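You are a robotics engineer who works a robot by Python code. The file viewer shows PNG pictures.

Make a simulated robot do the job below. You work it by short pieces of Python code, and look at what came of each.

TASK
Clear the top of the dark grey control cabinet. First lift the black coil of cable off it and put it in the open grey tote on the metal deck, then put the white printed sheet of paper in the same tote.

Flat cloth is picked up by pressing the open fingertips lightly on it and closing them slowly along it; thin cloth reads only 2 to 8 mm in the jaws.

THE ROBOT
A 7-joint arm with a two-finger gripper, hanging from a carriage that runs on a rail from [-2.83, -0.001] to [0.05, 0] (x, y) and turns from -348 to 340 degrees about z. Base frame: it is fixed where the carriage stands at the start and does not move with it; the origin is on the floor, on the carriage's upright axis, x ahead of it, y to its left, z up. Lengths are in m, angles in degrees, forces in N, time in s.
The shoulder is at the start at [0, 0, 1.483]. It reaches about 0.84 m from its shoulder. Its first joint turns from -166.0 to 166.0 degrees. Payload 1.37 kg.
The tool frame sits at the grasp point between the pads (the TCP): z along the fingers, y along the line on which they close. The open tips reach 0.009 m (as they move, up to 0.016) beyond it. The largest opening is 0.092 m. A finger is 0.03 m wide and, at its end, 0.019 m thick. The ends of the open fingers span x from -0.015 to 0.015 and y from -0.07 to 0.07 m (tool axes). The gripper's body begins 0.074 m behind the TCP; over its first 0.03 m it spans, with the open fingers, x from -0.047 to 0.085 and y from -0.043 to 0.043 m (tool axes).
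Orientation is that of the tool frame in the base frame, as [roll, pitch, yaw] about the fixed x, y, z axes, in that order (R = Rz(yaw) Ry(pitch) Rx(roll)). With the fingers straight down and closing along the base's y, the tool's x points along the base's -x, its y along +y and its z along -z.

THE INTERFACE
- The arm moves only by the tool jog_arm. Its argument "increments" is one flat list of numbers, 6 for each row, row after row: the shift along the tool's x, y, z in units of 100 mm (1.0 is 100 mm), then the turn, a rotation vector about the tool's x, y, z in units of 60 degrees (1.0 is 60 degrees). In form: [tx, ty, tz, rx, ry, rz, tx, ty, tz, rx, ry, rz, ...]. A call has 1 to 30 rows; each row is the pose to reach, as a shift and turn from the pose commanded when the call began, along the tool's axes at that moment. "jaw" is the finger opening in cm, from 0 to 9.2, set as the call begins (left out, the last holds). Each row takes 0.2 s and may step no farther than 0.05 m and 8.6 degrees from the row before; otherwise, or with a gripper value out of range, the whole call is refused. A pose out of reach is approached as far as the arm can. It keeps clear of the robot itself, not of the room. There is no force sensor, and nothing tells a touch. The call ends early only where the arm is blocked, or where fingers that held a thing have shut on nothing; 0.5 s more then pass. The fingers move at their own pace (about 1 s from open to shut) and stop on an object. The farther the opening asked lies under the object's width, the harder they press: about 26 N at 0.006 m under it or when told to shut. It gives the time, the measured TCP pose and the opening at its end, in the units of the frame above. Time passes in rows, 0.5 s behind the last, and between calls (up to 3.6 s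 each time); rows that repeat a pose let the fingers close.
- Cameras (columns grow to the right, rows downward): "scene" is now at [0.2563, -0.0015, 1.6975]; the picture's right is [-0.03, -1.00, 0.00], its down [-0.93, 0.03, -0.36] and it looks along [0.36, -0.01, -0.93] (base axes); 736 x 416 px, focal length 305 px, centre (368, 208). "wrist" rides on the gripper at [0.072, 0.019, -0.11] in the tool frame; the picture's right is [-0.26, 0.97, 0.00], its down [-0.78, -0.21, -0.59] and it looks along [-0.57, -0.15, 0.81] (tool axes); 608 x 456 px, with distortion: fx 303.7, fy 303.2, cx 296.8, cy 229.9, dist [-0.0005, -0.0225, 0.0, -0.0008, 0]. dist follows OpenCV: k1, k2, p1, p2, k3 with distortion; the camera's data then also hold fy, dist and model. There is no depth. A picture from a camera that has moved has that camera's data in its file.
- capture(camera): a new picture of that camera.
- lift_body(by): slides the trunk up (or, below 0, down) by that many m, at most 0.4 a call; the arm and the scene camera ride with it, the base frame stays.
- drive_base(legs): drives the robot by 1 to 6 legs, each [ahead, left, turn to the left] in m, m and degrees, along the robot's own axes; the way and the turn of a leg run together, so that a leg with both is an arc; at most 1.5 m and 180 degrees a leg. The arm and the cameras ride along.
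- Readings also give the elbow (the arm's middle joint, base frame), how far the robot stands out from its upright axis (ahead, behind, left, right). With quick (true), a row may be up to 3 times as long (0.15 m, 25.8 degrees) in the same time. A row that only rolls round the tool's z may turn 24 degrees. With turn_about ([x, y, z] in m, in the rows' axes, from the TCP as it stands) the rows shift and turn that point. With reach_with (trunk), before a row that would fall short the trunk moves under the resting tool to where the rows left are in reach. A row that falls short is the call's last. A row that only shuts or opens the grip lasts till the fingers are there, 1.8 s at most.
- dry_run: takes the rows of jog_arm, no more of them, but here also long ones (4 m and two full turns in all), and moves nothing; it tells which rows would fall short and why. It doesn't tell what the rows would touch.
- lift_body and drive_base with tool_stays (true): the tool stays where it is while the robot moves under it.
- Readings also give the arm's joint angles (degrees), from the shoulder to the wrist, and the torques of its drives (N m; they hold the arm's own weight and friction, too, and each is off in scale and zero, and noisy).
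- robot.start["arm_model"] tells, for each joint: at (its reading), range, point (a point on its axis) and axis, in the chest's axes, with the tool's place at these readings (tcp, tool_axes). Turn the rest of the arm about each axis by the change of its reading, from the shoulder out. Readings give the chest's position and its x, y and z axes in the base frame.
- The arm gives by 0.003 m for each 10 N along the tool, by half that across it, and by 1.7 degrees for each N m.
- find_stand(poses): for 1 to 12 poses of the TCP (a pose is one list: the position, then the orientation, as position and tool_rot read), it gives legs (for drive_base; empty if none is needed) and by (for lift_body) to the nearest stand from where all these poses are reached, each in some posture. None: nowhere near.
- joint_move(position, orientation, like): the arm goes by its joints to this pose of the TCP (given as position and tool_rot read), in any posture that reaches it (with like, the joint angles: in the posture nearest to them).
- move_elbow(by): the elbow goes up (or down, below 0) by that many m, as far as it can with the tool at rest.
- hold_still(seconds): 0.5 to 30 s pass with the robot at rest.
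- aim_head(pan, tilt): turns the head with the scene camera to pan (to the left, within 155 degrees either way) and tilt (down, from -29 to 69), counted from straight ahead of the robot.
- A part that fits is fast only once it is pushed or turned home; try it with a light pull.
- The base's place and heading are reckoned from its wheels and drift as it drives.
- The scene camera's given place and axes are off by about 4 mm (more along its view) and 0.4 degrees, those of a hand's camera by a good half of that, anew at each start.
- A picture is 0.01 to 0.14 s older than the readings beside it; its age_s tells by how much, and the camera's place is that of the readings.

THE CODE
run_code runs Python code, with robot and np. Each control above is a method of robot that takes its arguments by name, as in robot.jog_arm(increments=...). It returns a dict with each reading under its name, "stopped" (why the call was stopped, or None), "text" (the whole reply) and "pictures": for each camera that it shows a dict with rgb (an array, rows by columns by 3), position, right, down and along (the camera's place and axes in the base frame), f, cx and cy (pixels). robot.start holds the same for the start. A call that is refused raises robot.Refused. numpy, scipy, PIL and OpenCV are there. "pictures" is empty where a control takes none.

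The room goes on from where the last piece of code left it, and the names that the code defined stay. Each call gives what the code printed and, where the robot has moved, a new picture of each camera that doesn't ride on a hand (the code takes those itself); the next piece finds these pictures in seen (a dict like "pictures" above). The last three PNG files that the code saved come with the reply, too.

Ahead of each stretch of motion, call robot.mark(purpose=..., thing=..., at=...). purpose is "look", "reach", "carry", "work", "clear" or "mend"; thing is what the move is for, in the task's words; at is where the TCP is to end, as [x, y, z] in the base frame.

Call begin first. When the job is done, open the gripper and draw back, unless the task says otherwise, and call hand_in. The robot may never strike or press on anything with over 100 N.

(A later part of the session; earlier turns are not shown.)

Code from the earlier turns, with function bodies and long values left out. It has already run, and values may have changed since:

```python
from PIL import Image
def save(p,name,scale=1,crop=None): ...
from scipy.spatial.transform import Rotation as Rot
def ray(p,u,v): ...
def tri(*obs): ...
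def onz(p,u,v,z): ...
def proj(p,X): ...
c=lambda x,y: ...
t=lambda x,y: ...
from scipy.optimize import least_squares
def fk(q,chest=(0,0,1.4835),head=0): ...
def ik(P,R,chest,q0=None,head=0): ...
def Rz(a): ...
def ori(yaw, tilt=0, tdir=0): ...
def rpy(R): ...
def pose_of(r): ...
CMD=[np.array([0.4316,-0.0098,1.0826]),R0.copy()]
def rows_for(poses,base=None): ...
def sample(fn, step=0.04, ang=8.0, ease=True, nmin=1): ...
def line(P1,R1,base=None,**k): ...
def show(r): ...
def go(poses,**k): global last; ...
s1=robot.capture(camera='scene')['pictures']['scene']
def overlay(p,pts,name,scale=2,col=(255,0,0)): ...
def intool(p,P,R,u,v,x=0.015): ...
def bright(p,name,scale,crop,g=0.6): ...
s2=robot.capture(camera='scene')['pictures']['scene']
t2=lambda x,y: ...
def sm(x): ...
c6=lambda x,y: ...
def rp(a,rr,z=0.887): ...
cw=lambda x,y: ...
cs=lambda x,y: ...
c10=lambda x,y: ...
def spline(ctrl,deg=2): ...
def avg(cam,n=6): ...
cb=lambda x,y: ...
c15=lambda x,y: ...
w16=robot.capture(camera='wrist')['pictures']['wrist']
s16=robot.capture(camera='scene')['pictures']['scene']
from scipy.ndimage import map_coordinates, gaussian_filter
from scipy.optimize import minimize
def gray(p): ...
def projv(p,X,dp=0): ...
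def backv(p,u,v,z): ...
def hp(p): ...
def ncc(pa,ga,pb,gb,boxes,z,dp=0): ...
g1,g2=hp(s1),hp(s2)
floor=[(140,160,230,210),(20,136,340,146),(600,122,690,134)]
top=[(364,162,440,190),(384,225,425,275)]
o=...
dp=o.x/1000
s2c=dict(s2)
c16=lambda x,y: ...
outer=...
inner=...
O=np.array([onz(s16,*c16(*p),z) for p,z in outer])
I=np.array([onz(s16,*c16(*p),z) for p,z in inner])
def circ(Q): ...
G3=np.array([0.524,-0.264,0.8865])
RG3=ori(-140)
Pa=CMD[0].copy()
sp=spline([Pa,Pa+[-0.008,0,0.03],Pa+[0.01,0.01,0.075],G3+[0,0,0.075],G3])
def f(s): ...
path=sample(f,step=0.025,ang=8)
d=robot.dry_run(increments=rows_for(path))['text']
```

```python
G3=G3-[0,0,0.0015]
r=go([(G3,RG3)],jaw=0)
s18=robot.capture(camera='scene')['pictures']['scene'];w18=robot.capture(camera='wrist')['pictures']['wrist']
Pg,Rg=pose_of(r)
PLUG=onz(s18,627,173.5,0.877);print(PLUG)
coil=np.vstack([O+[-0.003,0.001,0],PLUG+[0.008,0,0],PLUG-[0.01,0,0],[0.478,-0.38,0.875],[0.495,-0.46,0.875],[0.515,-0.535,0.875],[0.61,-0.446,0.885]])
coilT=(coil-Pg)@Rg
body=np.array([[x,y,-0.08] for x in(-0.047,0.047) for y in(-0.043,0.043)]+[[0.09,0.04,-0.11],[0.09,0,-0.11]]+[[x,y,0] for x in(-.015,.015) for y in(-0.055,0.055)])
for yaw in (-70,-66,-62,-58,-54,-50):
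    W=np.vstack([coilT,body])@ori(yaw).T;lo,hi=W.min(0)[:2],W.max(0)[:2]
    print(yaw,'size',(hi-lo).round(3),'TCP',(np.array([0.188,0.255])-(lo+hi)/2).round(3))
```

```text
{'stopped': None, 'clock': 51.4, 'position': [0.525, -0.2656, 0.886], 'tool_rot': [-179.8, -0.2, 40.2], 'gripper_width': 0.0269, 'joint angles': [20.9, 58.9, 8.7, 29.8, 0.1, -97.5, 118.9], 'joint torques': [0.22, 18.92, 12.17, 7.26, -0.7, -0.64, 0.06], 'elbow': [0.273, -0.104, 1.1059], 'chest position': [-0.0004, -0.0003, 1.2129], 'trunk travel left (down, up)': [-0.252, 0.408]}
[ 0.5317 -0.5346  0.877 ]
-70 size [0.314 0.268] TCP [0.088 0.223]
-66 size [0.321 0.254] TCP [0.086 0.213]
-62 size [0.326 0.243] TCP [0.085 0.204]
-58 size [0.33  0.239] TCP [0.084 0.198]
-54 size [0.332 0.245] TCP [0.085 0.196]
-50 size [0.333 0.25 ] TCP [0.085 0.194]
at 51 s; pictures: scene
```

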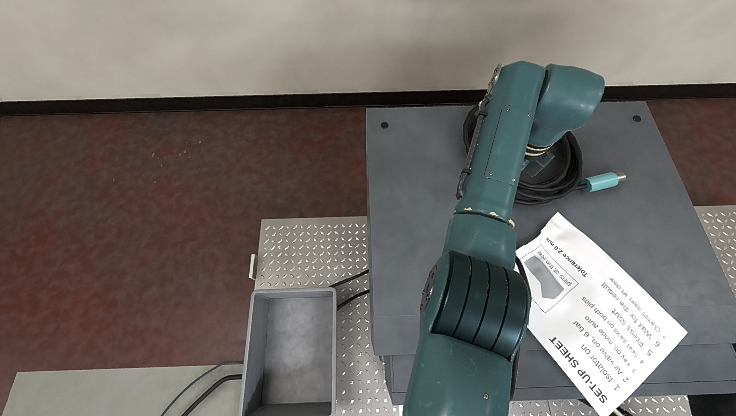

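```python
T1=np.array([0.085,0.2,0.47]);YT=-59
Pa=CMD[0].copy()
sp=spline([Pa,Pa+[0,0,0.10],[0.56,-0.02,0.985],[0.42,0.29,0.985],[0.25,0.28,0.72],[0.10,0.21,0.55],T1])
def f(s):
    h=sm((s-0.10)/0.42);return sp(s),ori(-140+(YT+140)*h)
path=sample(f,step=0.048,ang=8)
# soften the lift-off
first=[(Pa+[0,0,0.008],RG3)]
path=first+path
print(len(path))
q=r['joint angles']
for P,R in path:
    k=ik(P,R,(0,0,1.213),q);q=k[0];W=coilT@R.T+P
    print(P.round(3),'coil ymin %.3f zmin %.3f'%(W[:,1].min(),W[:,2].min()),k[0],k[1],k[3][3])
print(robot.dry_run(increments=rows_for(path[-30:]))['text'])
print(robot.dry_run(increments=rows_for(path[::2]+[(np.array([0.085,0.2,z]),ori(YT)) for z in (0.47,0.46,0.45,0.44,0.43,0.425,0.42,0.415,0.41)]))['text'],len(path[::2]))
```

```text
29
[ 0.524 -0.264  0.893] coil ymin -0.533 zmin 0.882 [ 20.8  58.4   9.8  30.7  -0.  -98.8 119.2] 0.0 [ 0.271 -0.103  1.106]
[ 0.524 -0.262  0.908] coil ymin -0.532 zmin 0.897 [  20.7   58.    11.4   31.7   -0.  -101.2  119.4] 0.0 [ 0.272 -0.102  1.109]
[ 0.527 -0.244  0.95 ] coil ymin -0.513 zmin 0.939 [  18.8   56.8   16.3   35.1   -0.  -108.1  121.2] 0.0 [ 0.274 -0.094  1.116]
[ 0.533 -0.206  0.975] coil ymin -0.475 zmin 0.964 [  15.    54.4   20.3   38.6   -0.  -113.3  123.1] 0.0 [ 0.277 -0.074  1.115]
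[ 0.539 -0.161  0.984] coil ymin -0.429 zmin 0.973 [  10.4   50.9   27.    37.2   -0.  -115.   121.1] 0.0 [ 0.276 -0.051  1.116]
[ 0.545 -0.117  0.985] coil ymin -0.379 zmin 0.974 [   5.9   47.8   32.5   34.7   -0.  -115.   118. ] 0.0 [ 0.274 -0.028  1.117]
[ 0.545 -0.078  0.985] coil ymin -0.328 zmin 0.974 [   1.8   44.7   37.7   32.5   -0.  -115.   114.3] 0.0 [ 0.269 -0.008  1.117]
[ 0.542 -0.04   0.985] coil ymin -0.275 zmin 0.974 [  -2.1   41.5   43.1   30.4   -0.  -115.   110.5] 0.0 [0.262 0.01  1.117]
[ 0.536 -0.003  0.985] coil ymin -0.218 zmin 0.974 [  -6.1   38.3   48.5   28.3   -0.  -115.   106.7] 0.0 [0.253 0.027 1.117]
[0.527 0.035 0.985] coil ymin -0.156 zmin 0.974 [ -10.4   34.9   53.7   26.3   -0.  -115.   103.2] 0.0 [0.242 0.044 1.117]
[0.514 0.075 0.985] coil ymin -0.088 zmin 0.974 [ -15.    31.6   58.9   24.5   -0.  -115.   100.1] 0.0 [0.229 0.061 1.117]
[0.497 0.118 0.985] coil ymin -0.016 zmin 0.974 [ -20.2   28.5   63.6   22.9   -0.  -115.    97.8] 0.0 [0.215 0.079 1.117]
[0.478 0.161 0.984] coil ymin 0.053 zmin 0.973 [ -25.5   25.8   67.2   22.    -0.  -115.    96.6] 0.0 [0.2   0.095 1.116]
[0.455 0.201 0.977] coil ymin 0.119 zmin 0.966 [ -30.8   22.8   68.9   23.3   -0.  -115.    96. ] 0.0 [0.185 0.11  1.109]
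[0.429 0.236 0.962] coil ymin 0.168 zmin 0.951 [ -35.9   18.6   70.5   25.    -0.  -114.1   96.7] 0.0 [0.167 0.121 1.098]
[0.401 0.263 0.938] coil ymin 0.198 zmin 0.926 [ -40.5   12.9   72.1   27.3   -0.  -112.3   99.5] 0.0 [0.147 0.125 1.082]
[0.372 0.279 0.905] coil ymin 0.215 zmin 0.894 [ -44.3    5.7   73.6   30.3   -0.  -109.6  103.3] 0.0 [0.125 0.122 1.063]
[0.345 0.285 0.868] coil ymin 0.220 zmin 0.857 [ -47.3   -1.9   74.5   33.5   -0.  -106.1  106.3] 0.0 [0.104 0.113 1.044]
[0.32  0.284 0.829] coil ymin 0.219 zmin 0.818 [ -49.7   -9.3   74.6   36.6   -0.  -101.9  108.7] 0.0 [0.085 0.1   1.026]
[0.294 0.281 0.79 ] coil ymin 0.216 zmin 0.779 [-52.2 -15.8  74.   39.2  -0.  -97.4 111.2] 0.0 [0.067 0.086 1.011]
[0.267 0.276 0.752] coil ymin 0.211 zmin 0.741 [-54.9 -21.3  72.6  41.1  -0.  -92.5 113.9] 0.0 [0.05  0.071 0.998]
[0.24  0.269 0.715] coil ymin 0.205 zmin 0.704 [-57.9 -26.   70.8  42.5  -0.  -87.3 116.9] 0.0 [0.035 0.056 0.987]
[0.212 0.26  0.679] coil ymin 0.196 zmin 0.668 [-61.2 -29.9  68.5  43.3  -0.  -81.9 120.2] 0.0 [0.023 0.041 0.978]
[0.183 0.249 0.645] coil ymin 0.184 zmin 0.634 [-64.9 -33.2  65.8  43.7  -0.  -76.4 123.9] 0.0 [0.012 0.026 0.97 ]
[0.155 0.235 0.611] coil ymin 0.171 zmin 0.600 [-69.1 -35.4  62.6  43.4  -0.  -70.6 128.1] 0.0 [0.004 0.011 0.964]
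[0.129 0.223 0.574] coil ymin 0.158 zmin 0.563 [-73.6 -35.1  58.   41.3  -0.  -64.2 132.6] 0.0 [0.001 0.003 0.956]
[0.107 0.212 0.535] coil ymin 0.147 zmin 0.524 [-78.  -31.7  51.5  37.2  -0.  -57.1 137. ] 0.0 [0.001 0.004 0.946]
[0.09  0.203 0.492] coil ymin 0.139 zmin 0.481 [-81.8 -24.1  42.   31.   -0.  -48.9 140.8] 0.0 [0.003 0.017 0.933]
[0.085 0.2   0.47 ] coil ymin 0.135 zmin 0.459 [-83.1 -18.2  35.4  26.9  -0.  -44.1 142.1] 0.0 [0.004 0.031 0.927]
every row is in reach
would fall short: row 23, 24 (row 23: the arm is stretched; short by 0.004 m and 0.0 degrees; another posture of the arm reaches the last pose; with reach_with the robot looks for a place from which the rows are in reach) 15
at 51 s; pictures: scene
```

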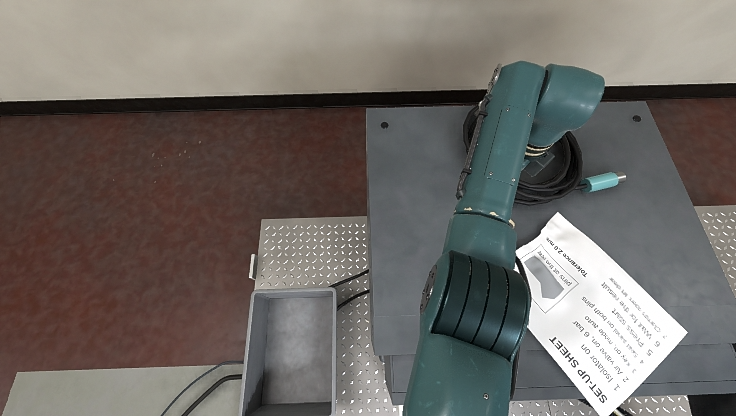

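```python
robot.mark(purpose='carry',thing='black coil of cable',at=[0.085,0.2,0.175])
sA=0.16
pathA=first+sample(lambda s:f(0.01+s*(sA-0.01)),step=0.03,ang=8)
r=go(pathA)
w19=robot.capture(camera='wrist')['pictures']['wrist'];bright(w19,'w19.png',1.5,None,0.8);bright(w18,'w18.png',1.5,None,0.8)
```

```text
{'stopped': None, 'clock': 53.6, 'position': [0.5336, -0.1858, 0.9807], 'tool_rot': [-179.6, 0.0, 44.4], 'gripper_width': 0.0249, 'joint angles': [13.2, 53.3, 22.1, 39.2, 0.3, -114.9, 122.5], 'joint torques': [0.77, 23.79, 15.03, 9.02, -1.47, 0.29, 0.03], 'elbow': [0.2778, -0.0633, 1.1125], 'chest position': [-0.0012, 0.0002, 1.2129], 'trunk travel left (down, up)': [-0.252, 0.408]}
at 54 s; pictures: scene, w19.png, w18.png
```

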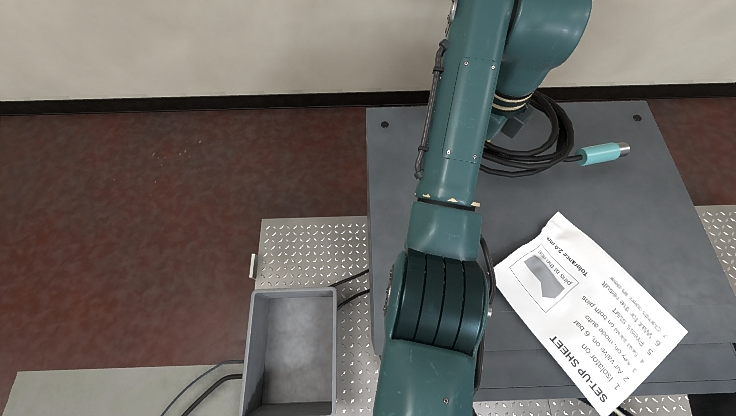

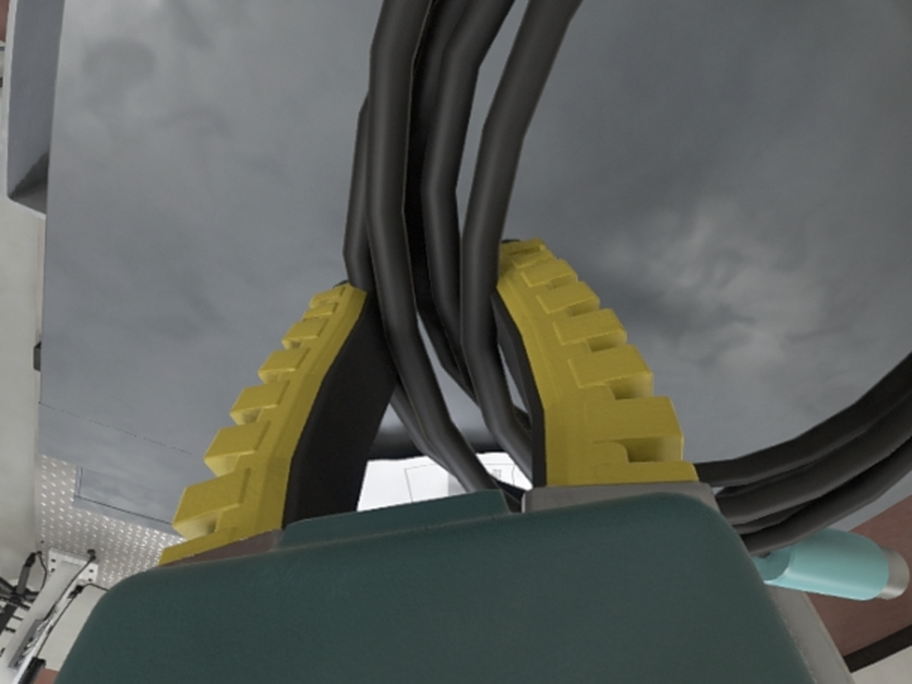

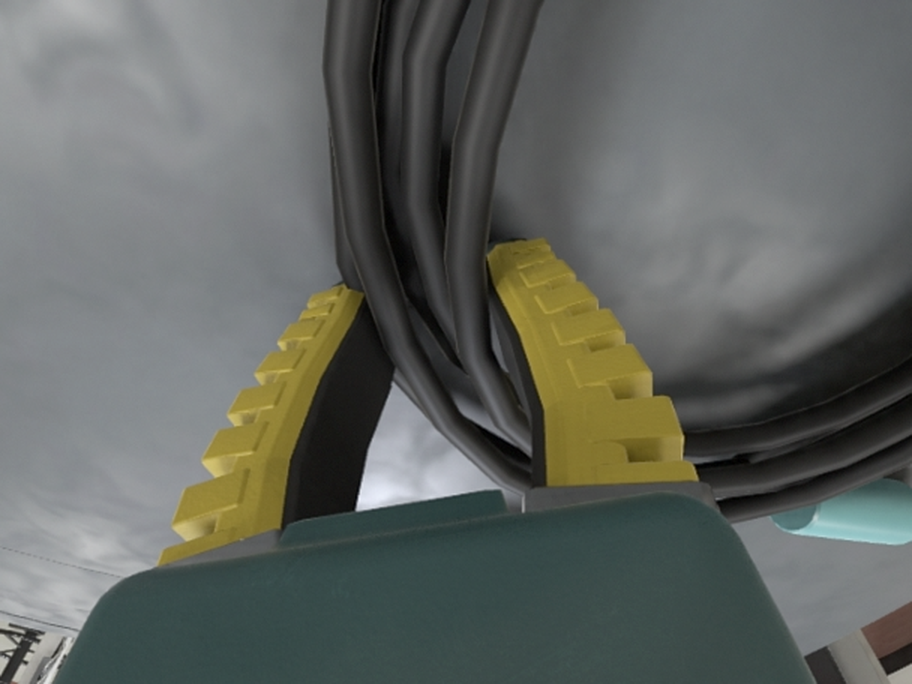

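```python
s19=robot.capture(camera='scene')['pictures']['scene'];w20=robot.capture(camera='wrist')['pictures']['wrist']
P19,R19=pose_of(r)
X,e=tri((s19,629,149),(w19,902/1.5,574/1.5));print(X,e,'tool',(X-P19)@R19,'was',(PLUG-Pg)@Rg)
print(np.abs(gray(w20)-gray(w19)).mean())
bright(w20,'a.png',5,(440,220,608,420),0.8);bright(w19,'b.png',5,(440,220,608,420),0.8);bright(s19,'c.png',6,(470,70,650,200),0.8)
```

```text
[ 0.521  -0.4464  0.9849] [0.0013, 0.0013] tool [-0.19133462  0.17734218 -0.0054382 ] was [-0.16854107  0.20981378  0.00767939]
9.323268938519545
at 54 s; pictures: a.png, b.png, c.png
```

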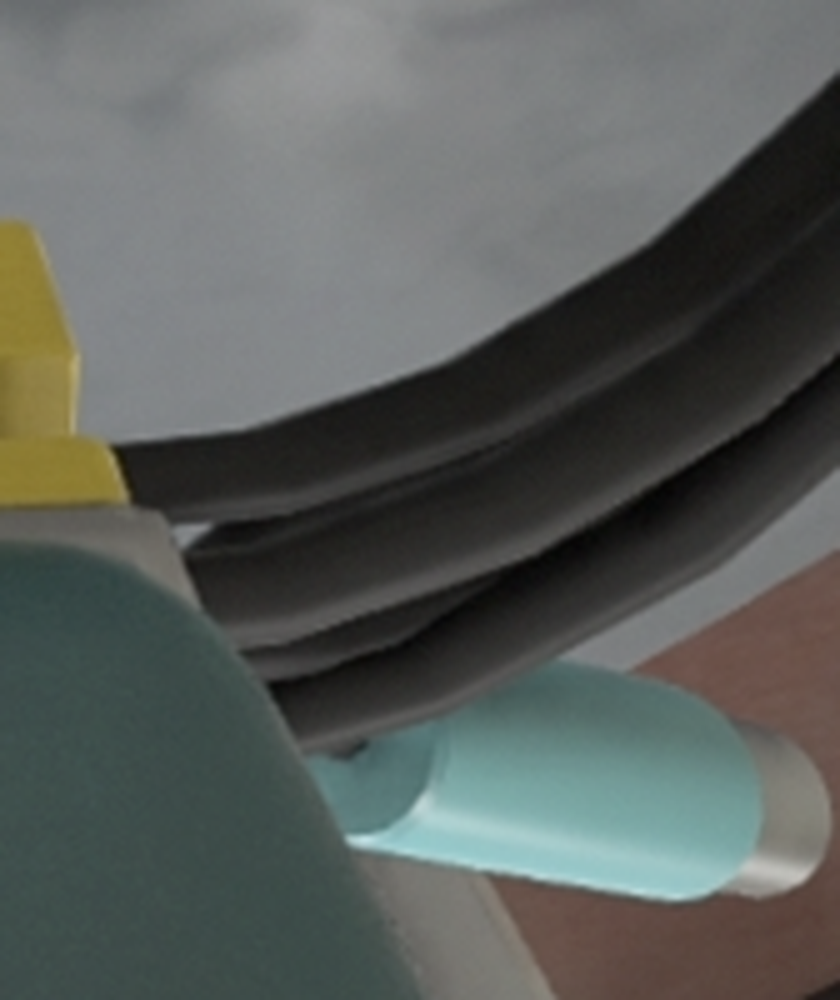

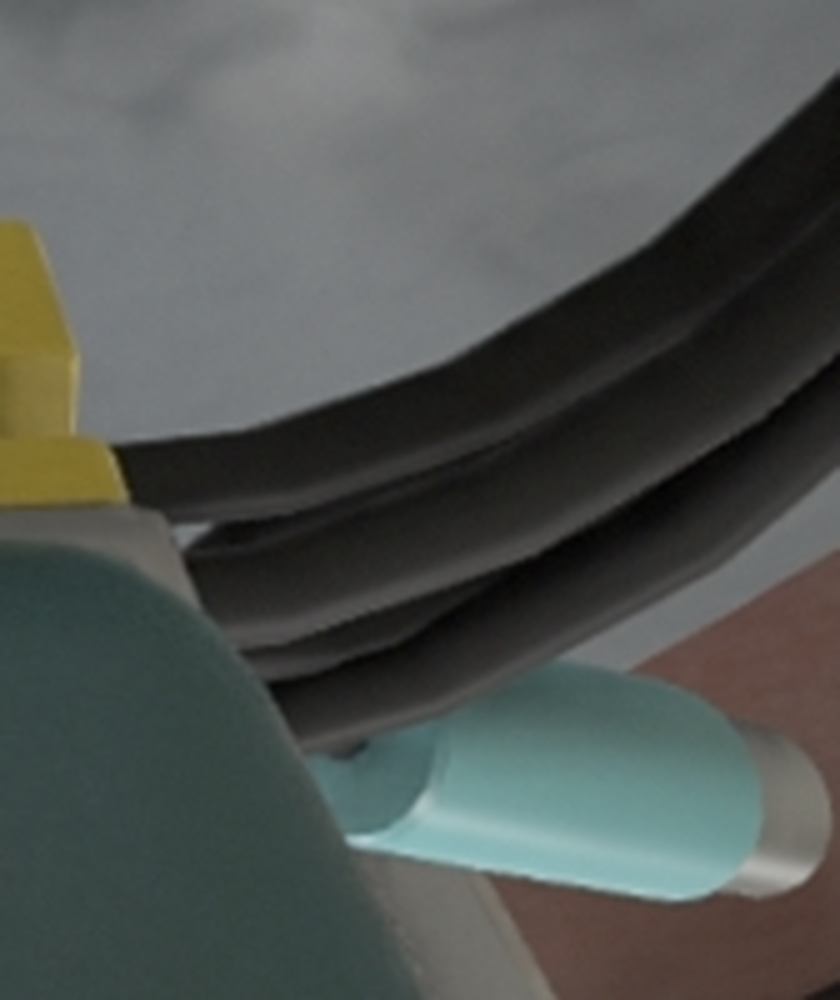

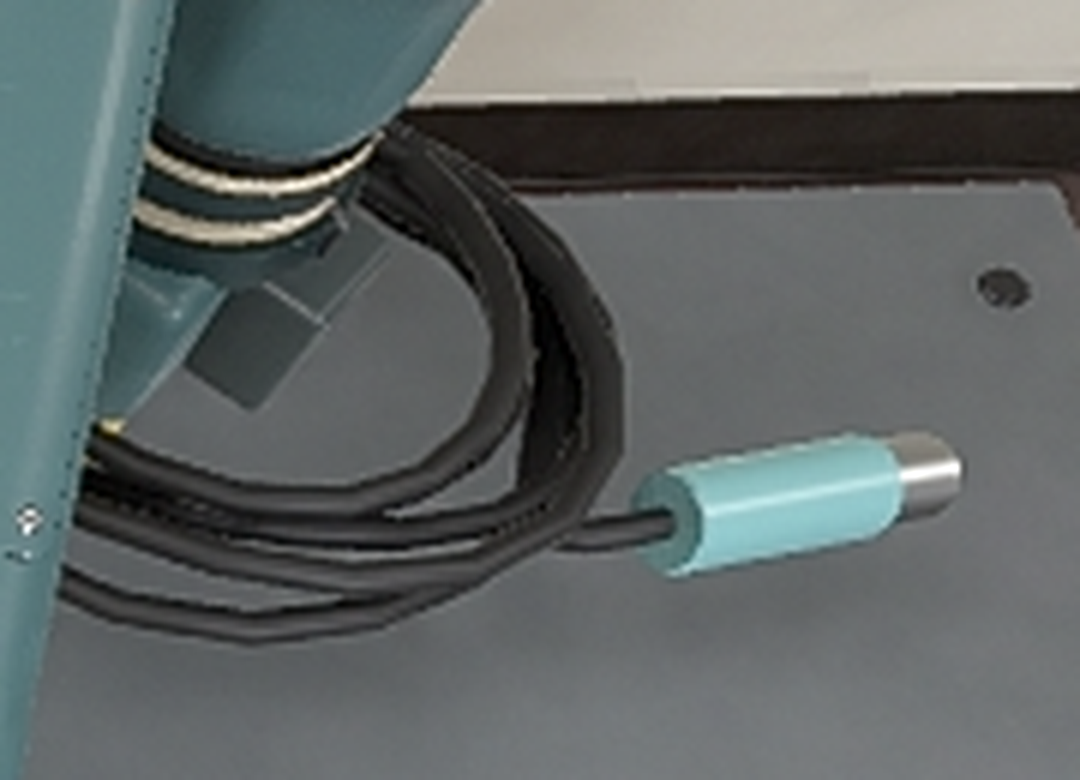

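```python
# features: (w18 px, guessed z, w19 px) at 1.5x
F=[((350,68),0.899,(392,55)),((474,158),0.897,(503,135)),((468,255),0.897,(480,232)),((424,65),0.888,(463,50)),((424,205),0.888,(440,190))]
Q=[((onz(w18,a[0]/1.5,a[1]/1.5,z)-Pg)@Rg,np.array(b)/1.5) for a,z,b in F]
pb18=tri((w18,795/1.5,512/1.5),(s18,587.5,184))[0];pb19=tri((w19,440+355/5,220+748/5),(s19,470+672/6,70+523/6))[0];print(pb18,pb19)
def res(x):
    R=Rot.from_rotvec(x[:3]).as_matrix();o=[]
    for q_,b in Q: o+=list((proj(w19,P19+R19@(R@q_+x[3:]))-b)/3)
    o+=list((P19+R19@(R@((PLUG-Pg)@Rg)+x[3:])-X)/0.004)
    o+=list((P19+R19@(R@((pb18-Pg)@Rg)+x[3:])-pb19)/0.004)
    return o+list(x[3:]/0.004)
o=least_squares(res,np.zeros(6));print(np.degrees(o.x[:3]),o.x[3:],o.cost)
Rc=Rot.from_rotvec(o.x[:3]).as_matrix();coilT2=coilT@Rc.T+o.x[3:]
print(coilT2.round(3))
overlay(s19,coilT2@R19.T+P19,'o0.png',5);Image.open('o0.png').crop((2100,300,3300,1000)).save('o0.png')
for yaw in (-62,-58,-54,-50,-46,-42):
    W=np.vstack([coilT2,body])@ori(yaw).T;lo,hi=W.min(0)[:2],W.max(0)[:2]
    print(yaw,'size',(hi-lo).round(3),'TCP',(np.array([0.188,0.255])-(lo+hi)/2).round(3))
```

```text
[ 0.5041 -0.437   0.8874] [ 0.5051 -0.3593  0.9886]
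[ 0.56311481 -6.16824524  7.3156378 ] [ 0.00124137 -0.00020667  0.00578807] 14.63078294461042
[[ 0.12   0.052  0.006]
 [ 0.077  0.006  0.01 ]
 [ 0.036 -0.01   0.021]
 [-0.005 -0.024  0.016]
 [-0.048 -0.019  0.011]
 [-0.083  0.002  0.008]
 [-0.104  0.156 -0.003]
 [-0.027  0.202 -0.004]
 [ 0.026  0.201  0.002]
 [ 0.085  0.176  0.008]
 [ 0.123  0.127  0.007]
 [ 0.131  0.101  0.008]
 [-0.187  0.192 -0.003]
 [-0.199  0.179 -0.005]
 [-0.115  0.042  0.004]
 [-0.163  0.109  0.   ]
 [-0.204  0.174 -0.004]
 [-0.074  0.184  0.001]]
-62 size [0.318 0.267] TCP [0.089 0.22 ]
-58 size [0.324 0.253] TCP [0.088 0.21 ]
-54 size [0.328 0.243] TCP [0.086 0.202]
-50 size [0.331 0.242] TCP [0.086 0.198]
-46 size [0.332 0.247] TCP [0.086 0.195]
-42 size [0.335 0.251] TCP [0.087 0.193]
at 54 s; pictures: o0.png
```

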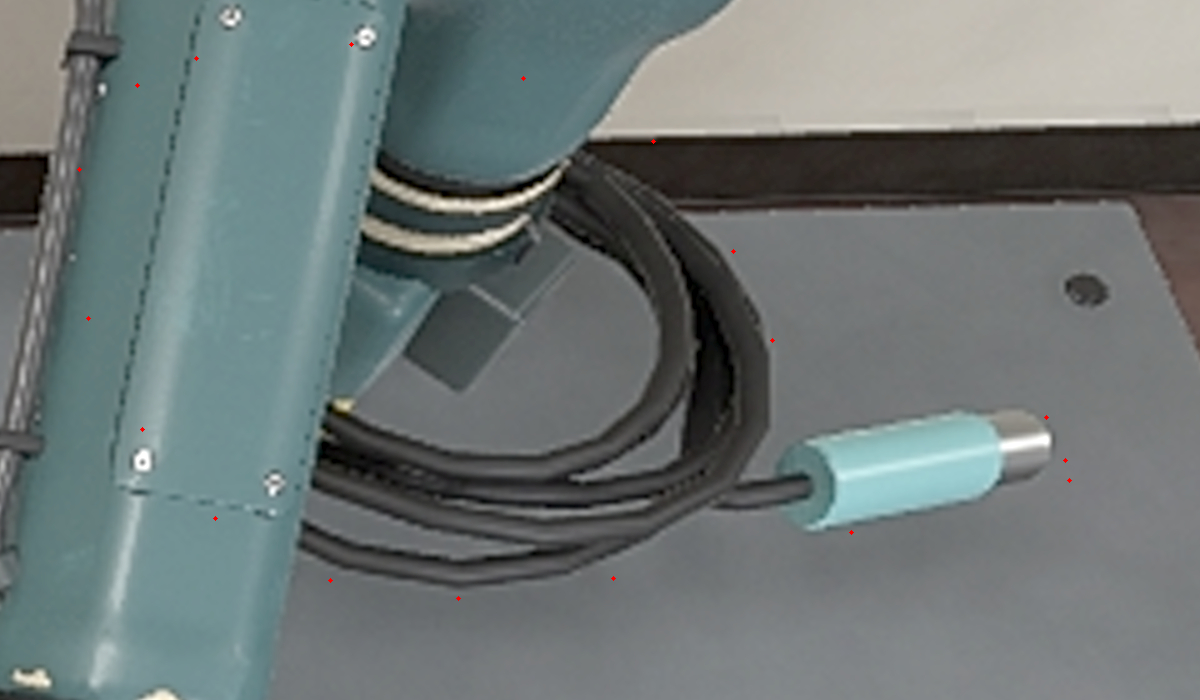

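```python
Pa=CMD[0].copy();yaw0=rpy(CMD[1])[2]-180;YT=-52;T1=np.array([0.086,0.201,0.455])
sp=spline([Pa,[0.555,0.0,0.985],[0.42,0.29,0.985],[0.25,0.28,0.72],[0.10,0.21,0.55],T1])
def f(s):
    h=np.clip(s/0.42,0,1);return sp(s),ori(yaw0+(YT-yaw0)*h)
path=sample(f,step=0.041,ang=8)
d=robot.dry_run(increments=rows_for(path))['text'];print(len(path),yaw0,d)
if d.startswith('every'):
    r=go(path)
    w21=robot.capture(camera='wrist')['pictures']['wrist'];bright(w21,'w21.png',2,None,0.8)
    s21=robot.capture(camera='scene')['pictures']['scene'];bright(s21,'s21.png',6,(220,260,400,416),0.8)
```

```text
28 -135.51 every row is in reach
{'stopped': None, 'clock': 59.9, 'position': [0.0837, 0.1993, 0.4535], 'tool_rot': [-179.2, 0.7, 127.9], 'gripper_width': 0.0249, 'joint angles': [-83.2, -10.7, 25.2, 27.5, 0.2, -43.1, 135.2], 'joint torques': [1.18, 5.88, 8.4, 6.13, -1.15, 0.04, -0.03], 'elbow': [0.0038, 0.0448, 0.9179], 'chest position': [-0.0009, -0.0002, 1.2129], 'trunk travel left (down, up)': [-0.252, 0.408]}
at 60 s; pictures: scene, w21.png, s21.png
```

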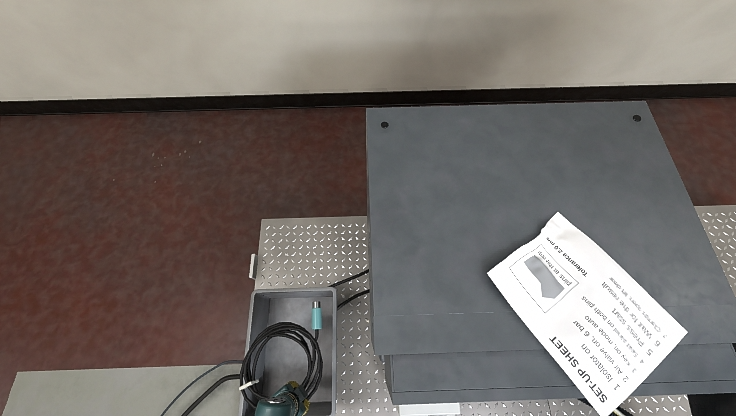

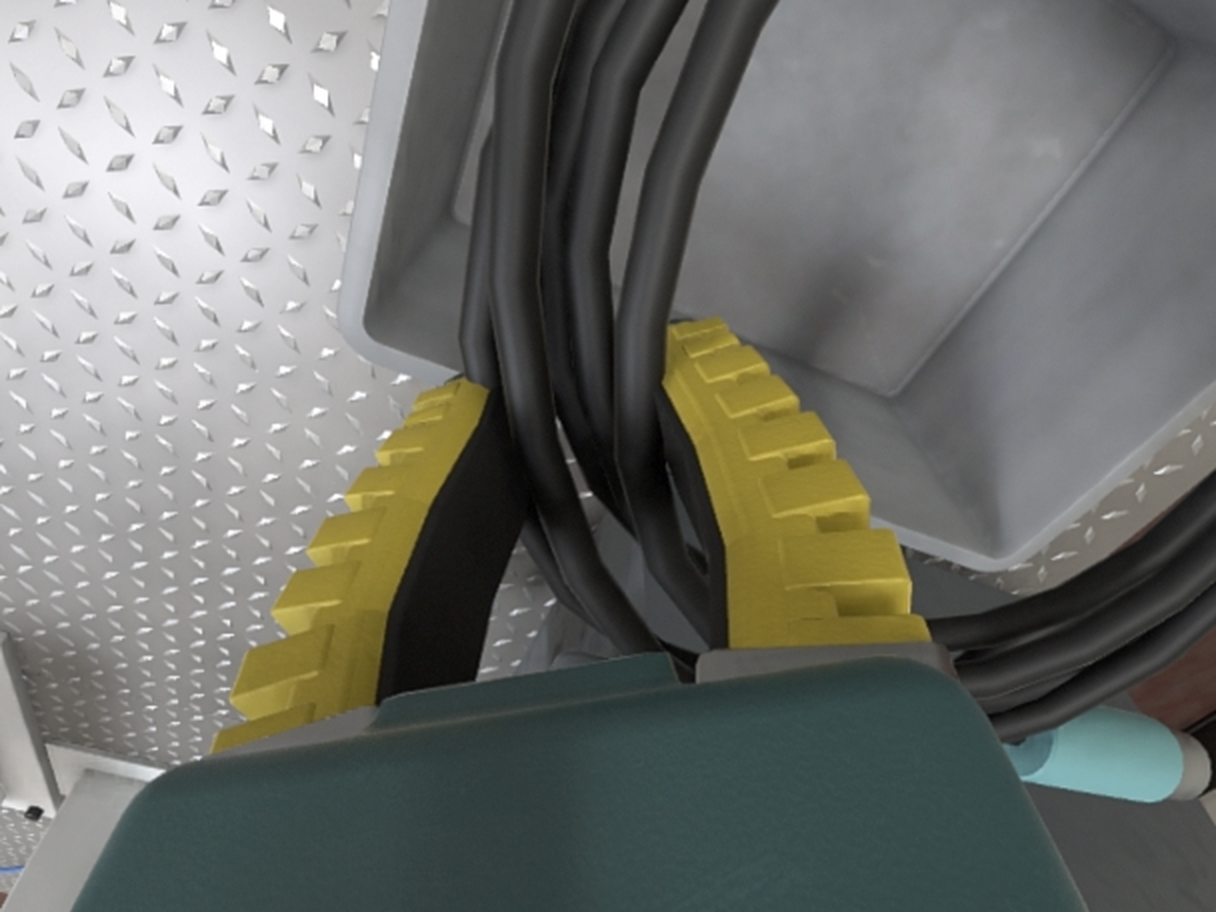

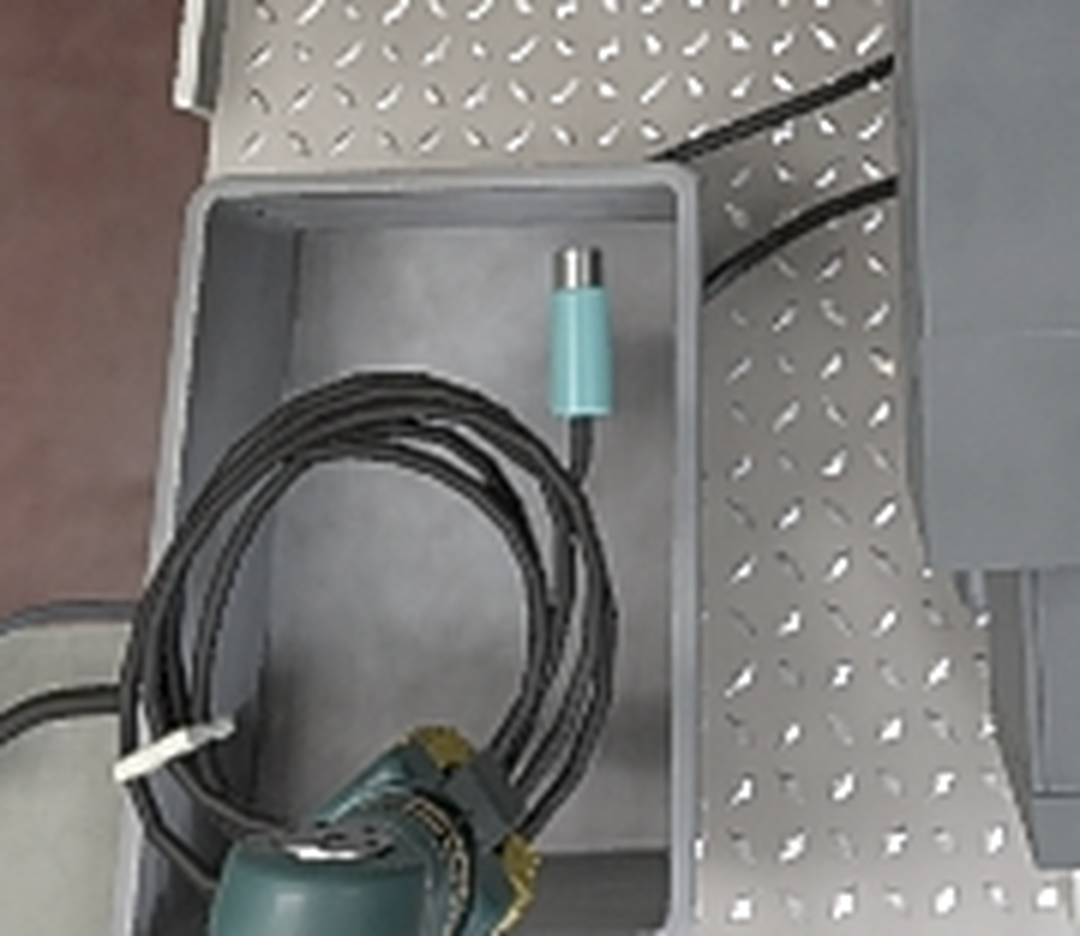

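```python
c21=lambda x,y:(220+x/6,260+y/6)
print('rim NR',tri((s21,*c21(668,928)),(w21,364/2,337/2)))
print('rim FR',tri((s21,*c21(678,182)),(w21,1000/2,561/2)))
print('floor FL',tri((s21,*c21(297,231)),(w21,1178/2,38/2)))
print('plug',tri((s21,*c21(578,247)),(w21,1203/2,765/2)))
for z in (0.12,0.135,0.15): print(z,'floor NR',onz(w21,451/2,217/2,z),'FR',onz(w21,893/2,399/2,z),'FL',onz(w21,1178/2,38/2,z))
for z in (0.41,0.43,0.45,0.47): print(z,[onz(s21,*c21(*p),z)[:2] for p in [(120,690),(113,770),(617,630),(390,372)]])
print('rim L',[onz(s21,*c21(*p),0.32) for p in [(208,197),(140,920)]])
```

```text
rim NR (array([0.0041, 0.1187, 0.3137]), [0.0001, 0.0001])
rim FR (array([0.3792, 0.1196, 0.311 ]), [0.0002, 0.0002])
floor FL (array([0.3728, 0.3982, 0.1384]), [0.0023, 0.0023])
plug (array([0.3337, 0.157 , 0.4628]), [0.0043, 0.0043])
0.12 floor NR [0.0048 0.1187 0.12  ] FR [0.3894 0.1202 0.12  ] FL [0.3871 0.4062 0.12  ]
0.135 floor NR [0.0065 0.1238 0.135 ] FR [0.3781 0.1253 0.135 ] FL [0.3759 0.4017 0.135 ]
0.15 floor NR [0.0082 0.129  0.15  ] FR [0.3669 0.1304 0.15  ] FL [0.3647 0.3972 0.15  ]
0.41 [array([0.1327, 0.3795]), array([0.0983, 0.3786]), array([0.1526, 0.1358]), array([0.276 , 0.2572])]
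0.43 [array([0.1351, 0.372 ]), array([0.1014, 0.3711]), array([0.1546, 0.1331]), array([0.2756, 0.2521])]
0.45 [array([0.1376, 0.3645]), array([0.1045, 0.3636]), array([0.1566, 0.1304]), array([0.2752, 0.2471])]
0.47 [array([0.14 , 0.357]), array([0.1076, 0.3562]), array([0.1587, 0.1277]), array([0.2749, 0.242 ])]
rim L [array([0.3769, 0.3937, 0.32  ]), array([0.0164, 0.3898, 0.32  ])]
at 60 s; pictures: none, as the robot has not moved
```

```python
r=robot.lift_body(by=-0.25);show(r)
CMD[0]=CMD[0]-[0,0,0.25]
w22=robot.capture(camera='wrist')['pictures']['wrist'];bright(w22,'w22.png',2,None,0.8)
s22=robot.capture(camera='scene')['pictures']['scene'];bright(s22,'s22.png',6,(190,260,370,416),0.8)
```

```text
{'stopped': None, 'clock': 63.5, 'position': [0.0845, 0.2007, 0.2054], 'tool_rot': [-179.9, -0.1, 128.0], 'gripper_width': 0.0249, 'joint angles': [-83.1, -10.8, 24.3, 28.3, 0.2, -41.8, 135.0], 'joint torques': [0.55, 6.33, 7.68, 5.57, -1.23, 0.25, 0.02], 'elbow': [0.0063, 0.0378, 0.6681], 'chest position': [-0.0002, 0.0005, 0.9649], 'trunk travel left (down, up)': [-0.002, 0.658]}
at 64 s; pictures: scene, w22.png, s22.png
```

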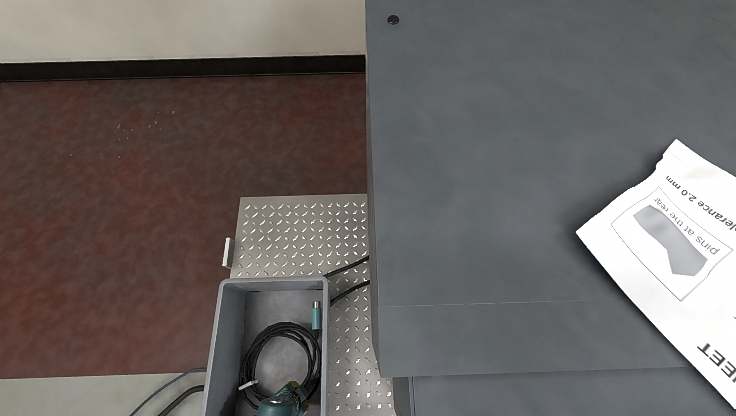

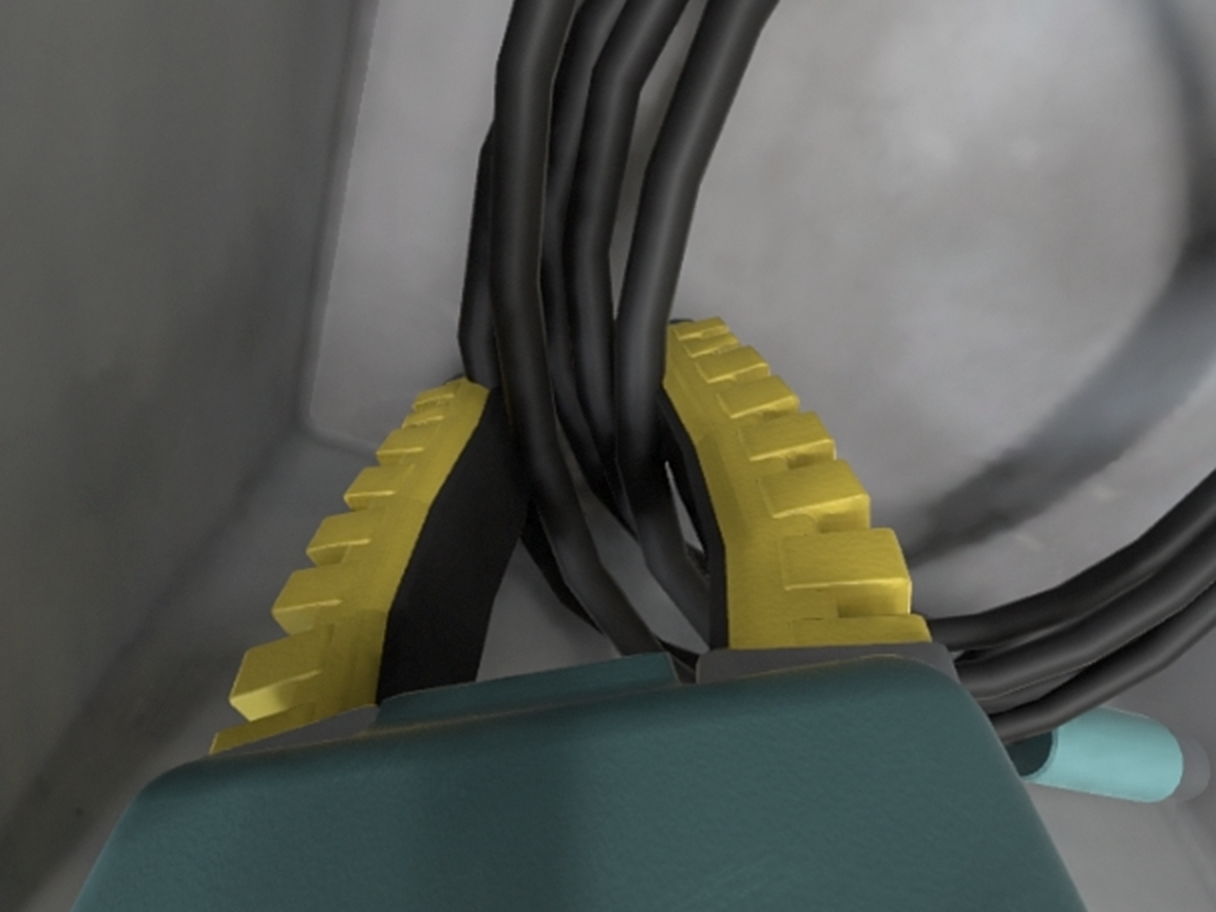

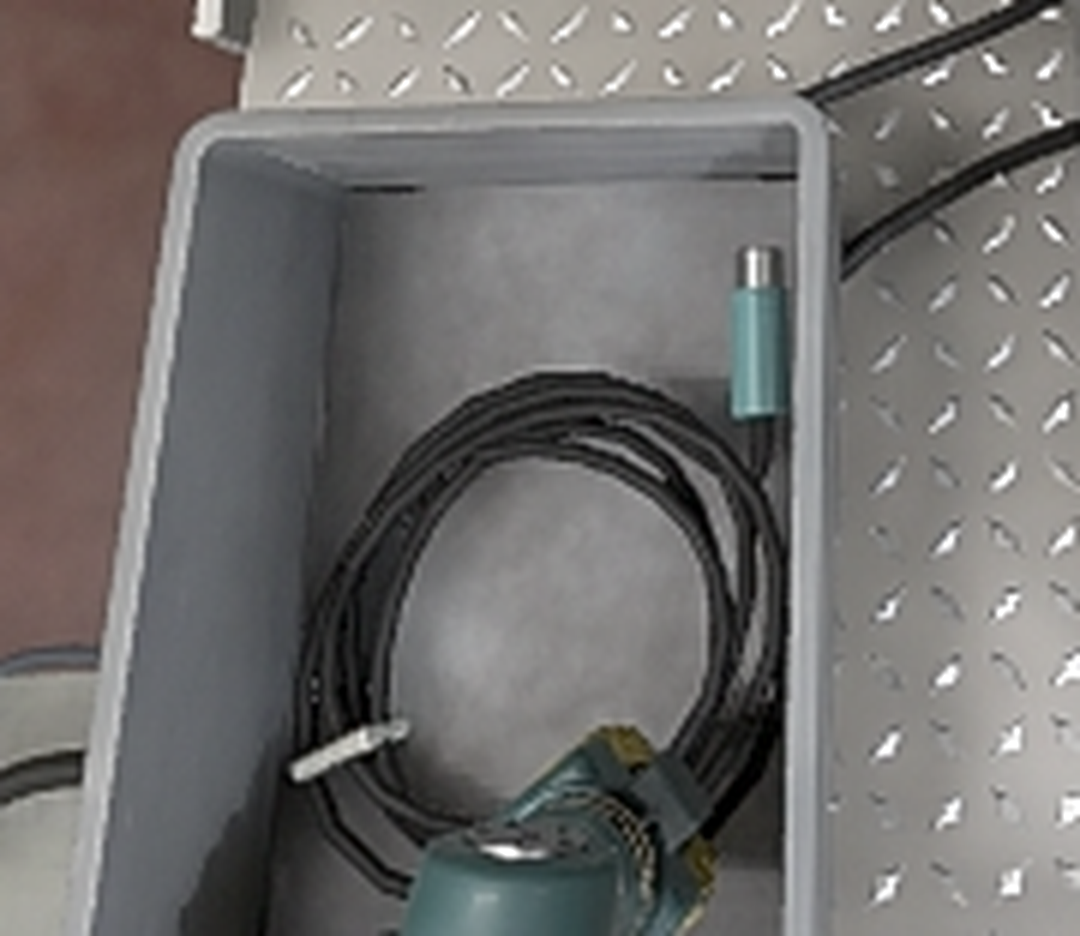

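```python
print('floor NR',tri((w21,451/2,217/2),(w22,303/2,425/2)))
CMD[0]=np.array([0.0855,0.201,0.206])
for z in (0.172,0.174,0.176,0.18):
    path=line([0.085,0.202,z],ori(YT),step=0.008)
    d=robot.dry_run(increments=rows_for(path))['text'];print(z,d)
    if d.startswith('every'): break
r=go(path)
w23=robot.capture(camera='wrist')['pictures']['wrist'];bright(w23,'w23.png',2,None,0.8)
```

```text
floor NR (array([0.0077, 0.1259, 0.1415]), [0.0005, 0.0005])
0.172 every row is in reach
{'stopped': None, 'clock': 65.1, 'position': [0.0829, 0.2, 0.1702], 'tool_rot': [179.1, 0.0, 127.6], 'gripper_width': 0.0214, 'joint angles': [-84.1, 6.8, 9.6, 12.2, -1.2, -27.8, 137.4], 'joint torques': [0.25, 7.46, 6.4, 3.82, -0.71, -0.14, -0.09], 'elbow': [0.0107, 0.0951, 0.6646], 'chest position': [-0.0004, 0.001, 0.9598], 'trunk travel left (down, up)': [-0.002, 0.658]}
at 65 s; pictures: scene, w23.png
```

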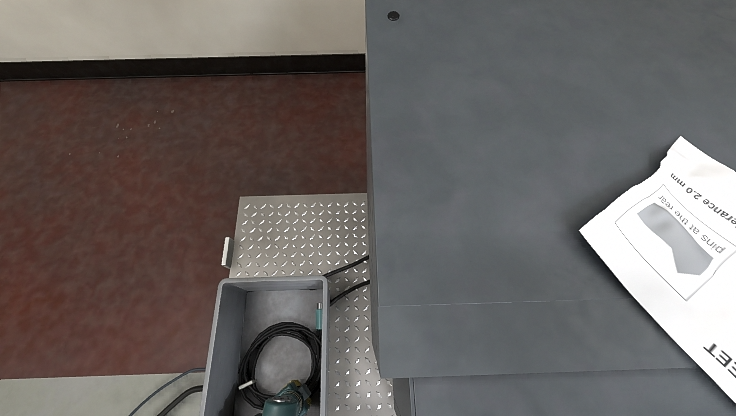

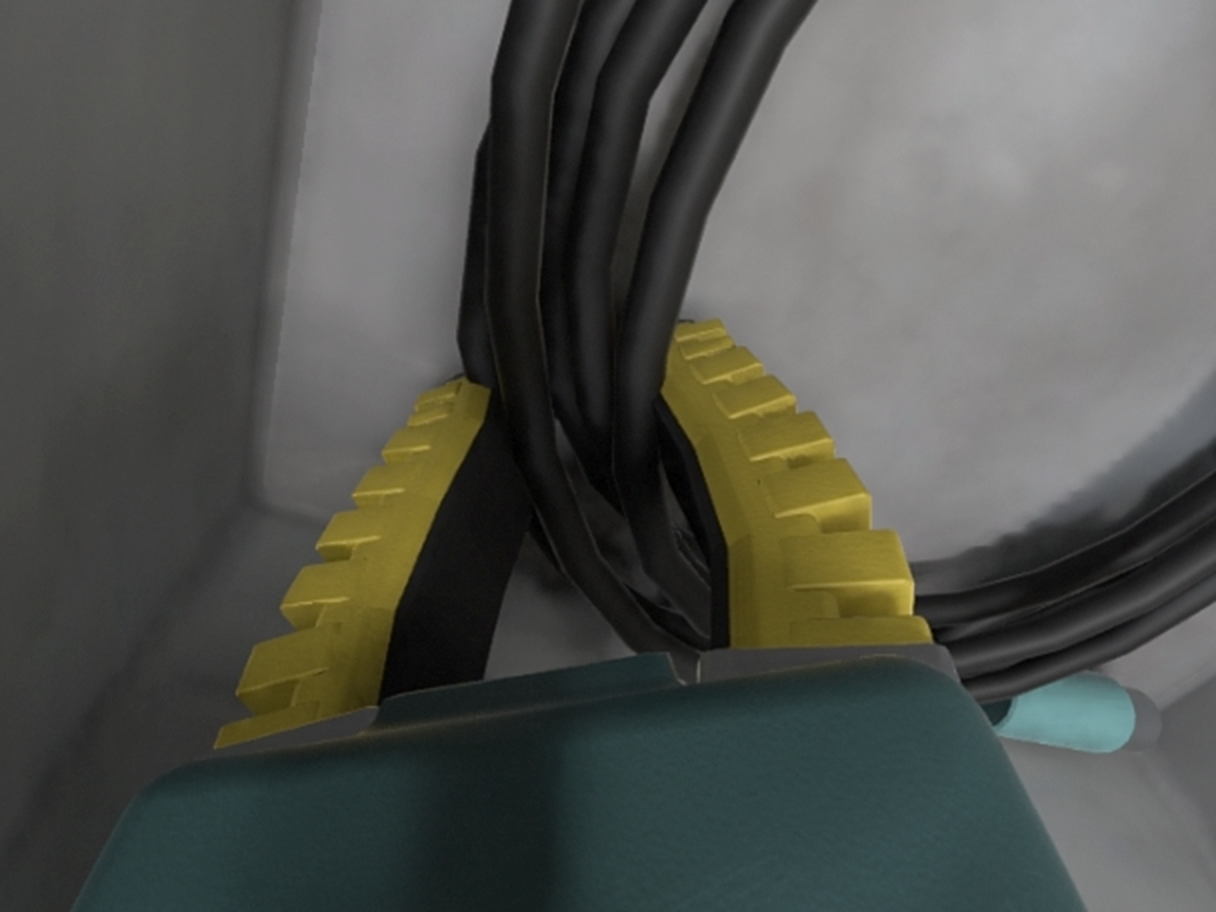

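```python
robot.mark(purpose='clear',thing='black coil of cable',at=[0.085,0.202,0.52])
r=go([tuple(CMD)],jaw=6.0)
w24=robot.capture(camera='wrist')['pictures']['wrist'];bright(w24,'w24.png',1.5,None,0.8)
```

```text
{'stopped': None, 'clock': 66.6, 'position': [0.0833, 0.2002, 0.1713], 'tool_rot': [179.8, 0.0, 128.2], 'gripper_width': 0.0609, 'joint angles': [-83.6, 8.9, 7.5, 11.8, -0.2, -28.0, 135.6], 'joint torques': [0.68, 6.92, 5.32, 3.27, -0.49, -0.03, -0.01], 'elbow': [0.0133, 0.1, 0.6647], 'chest position': [-0.0003, 0.001, 0.9598], 'trunk travel left (down, up)': [0.001, 0.661]}
at 67 s; pictures: scene, w24.png
```

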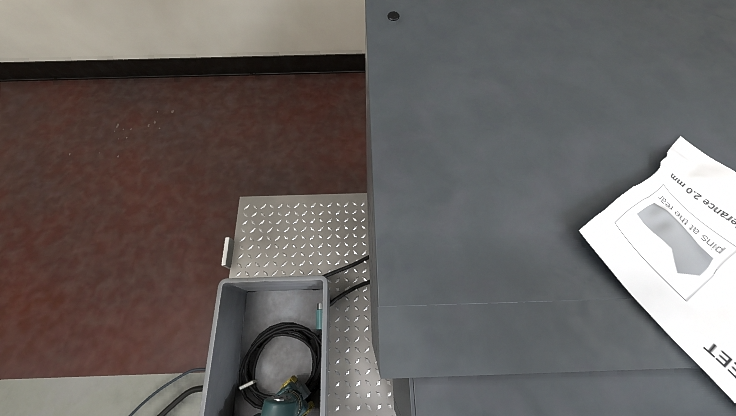

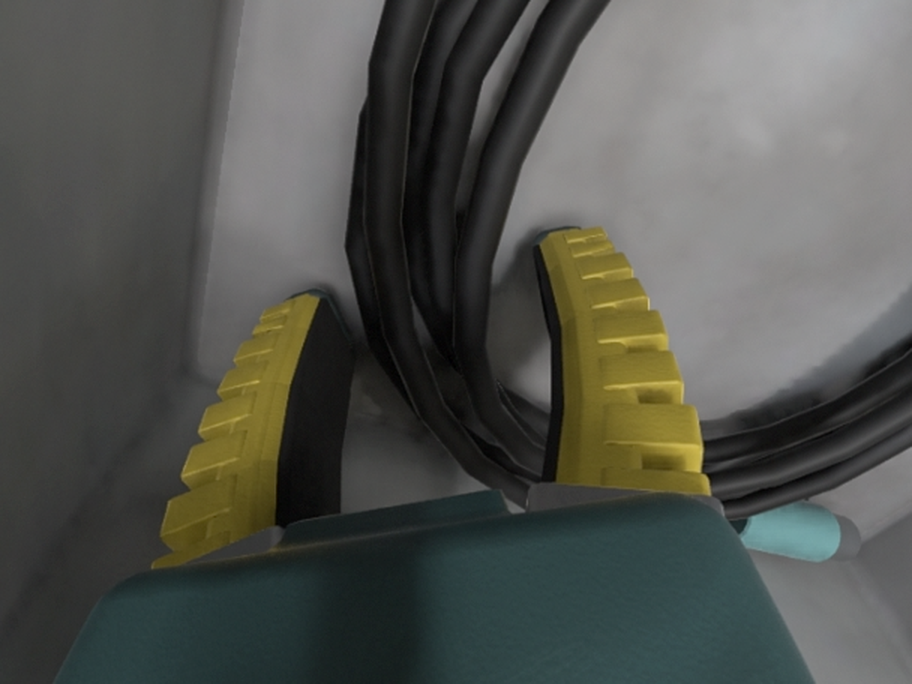

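```python
robot.mark(purpose='clear',thing='black coil of cable',at=[0.084,0.2,0.56])
r=robot.lift_body(by=0.39);show(r)
CMD[:]=[pose_of(r)[0],ori(YT)]
s25=robot.capture(camera='scene')['pictures']['scene'];bright(s25,'s25.png',5,(440,200,660,400),1.0)
bright(s22,'s22.png',4,(520,120,736,416),1.0)
print('seam',onz(s22,400,305.3,0.867),onz(s22,590,302,0.867),'edge',onz(s22,420,376,0.867),onz(s22,680,367.5,0.867))
print('TR',tri((s22,576,232),(s21,487,273)),'BR',tri((s22,676,139),(s21,558,212)))
```

```text
{'stopped': None, 'clock': 71.9, 'position': [0.0838, 0.2004, 0.5598], 'tool_rot': [179.8, -0.1, 128.2], 'gripper_width': 0.0609, 'joint angles': [-83.5, 4.7, 16.6, 6.7, -0.2, -27.8, 135.5], 'joint torques': [0.61, 6.21, 6.03, 3.26, -0.46, -0.13, 0.02], 'elbow': [0.0124, 0.1033, 1.0564], 'chest position': [0.0005, 0.0008, 1.3444], 'trunk travel left (down, up)': [-0.389, 0.271]}
seam [ 0.2746 -0.0332  0.867 ] [ 0.2727 -0.2201  0.867 ] edge [ 0.2131 -0.0474  0.867 ] [ 0.2135 -0.2857  0.867 ]
TR (array([ 0.3389, -0.214 ,  0.884 ]), [0.0005, 0.0005]) BR (array([ 0.4566, -0.38  ,  0.8662]), [0.001, 0.001])
at 72 s; pictures: scene, s25.png, s22.png
```

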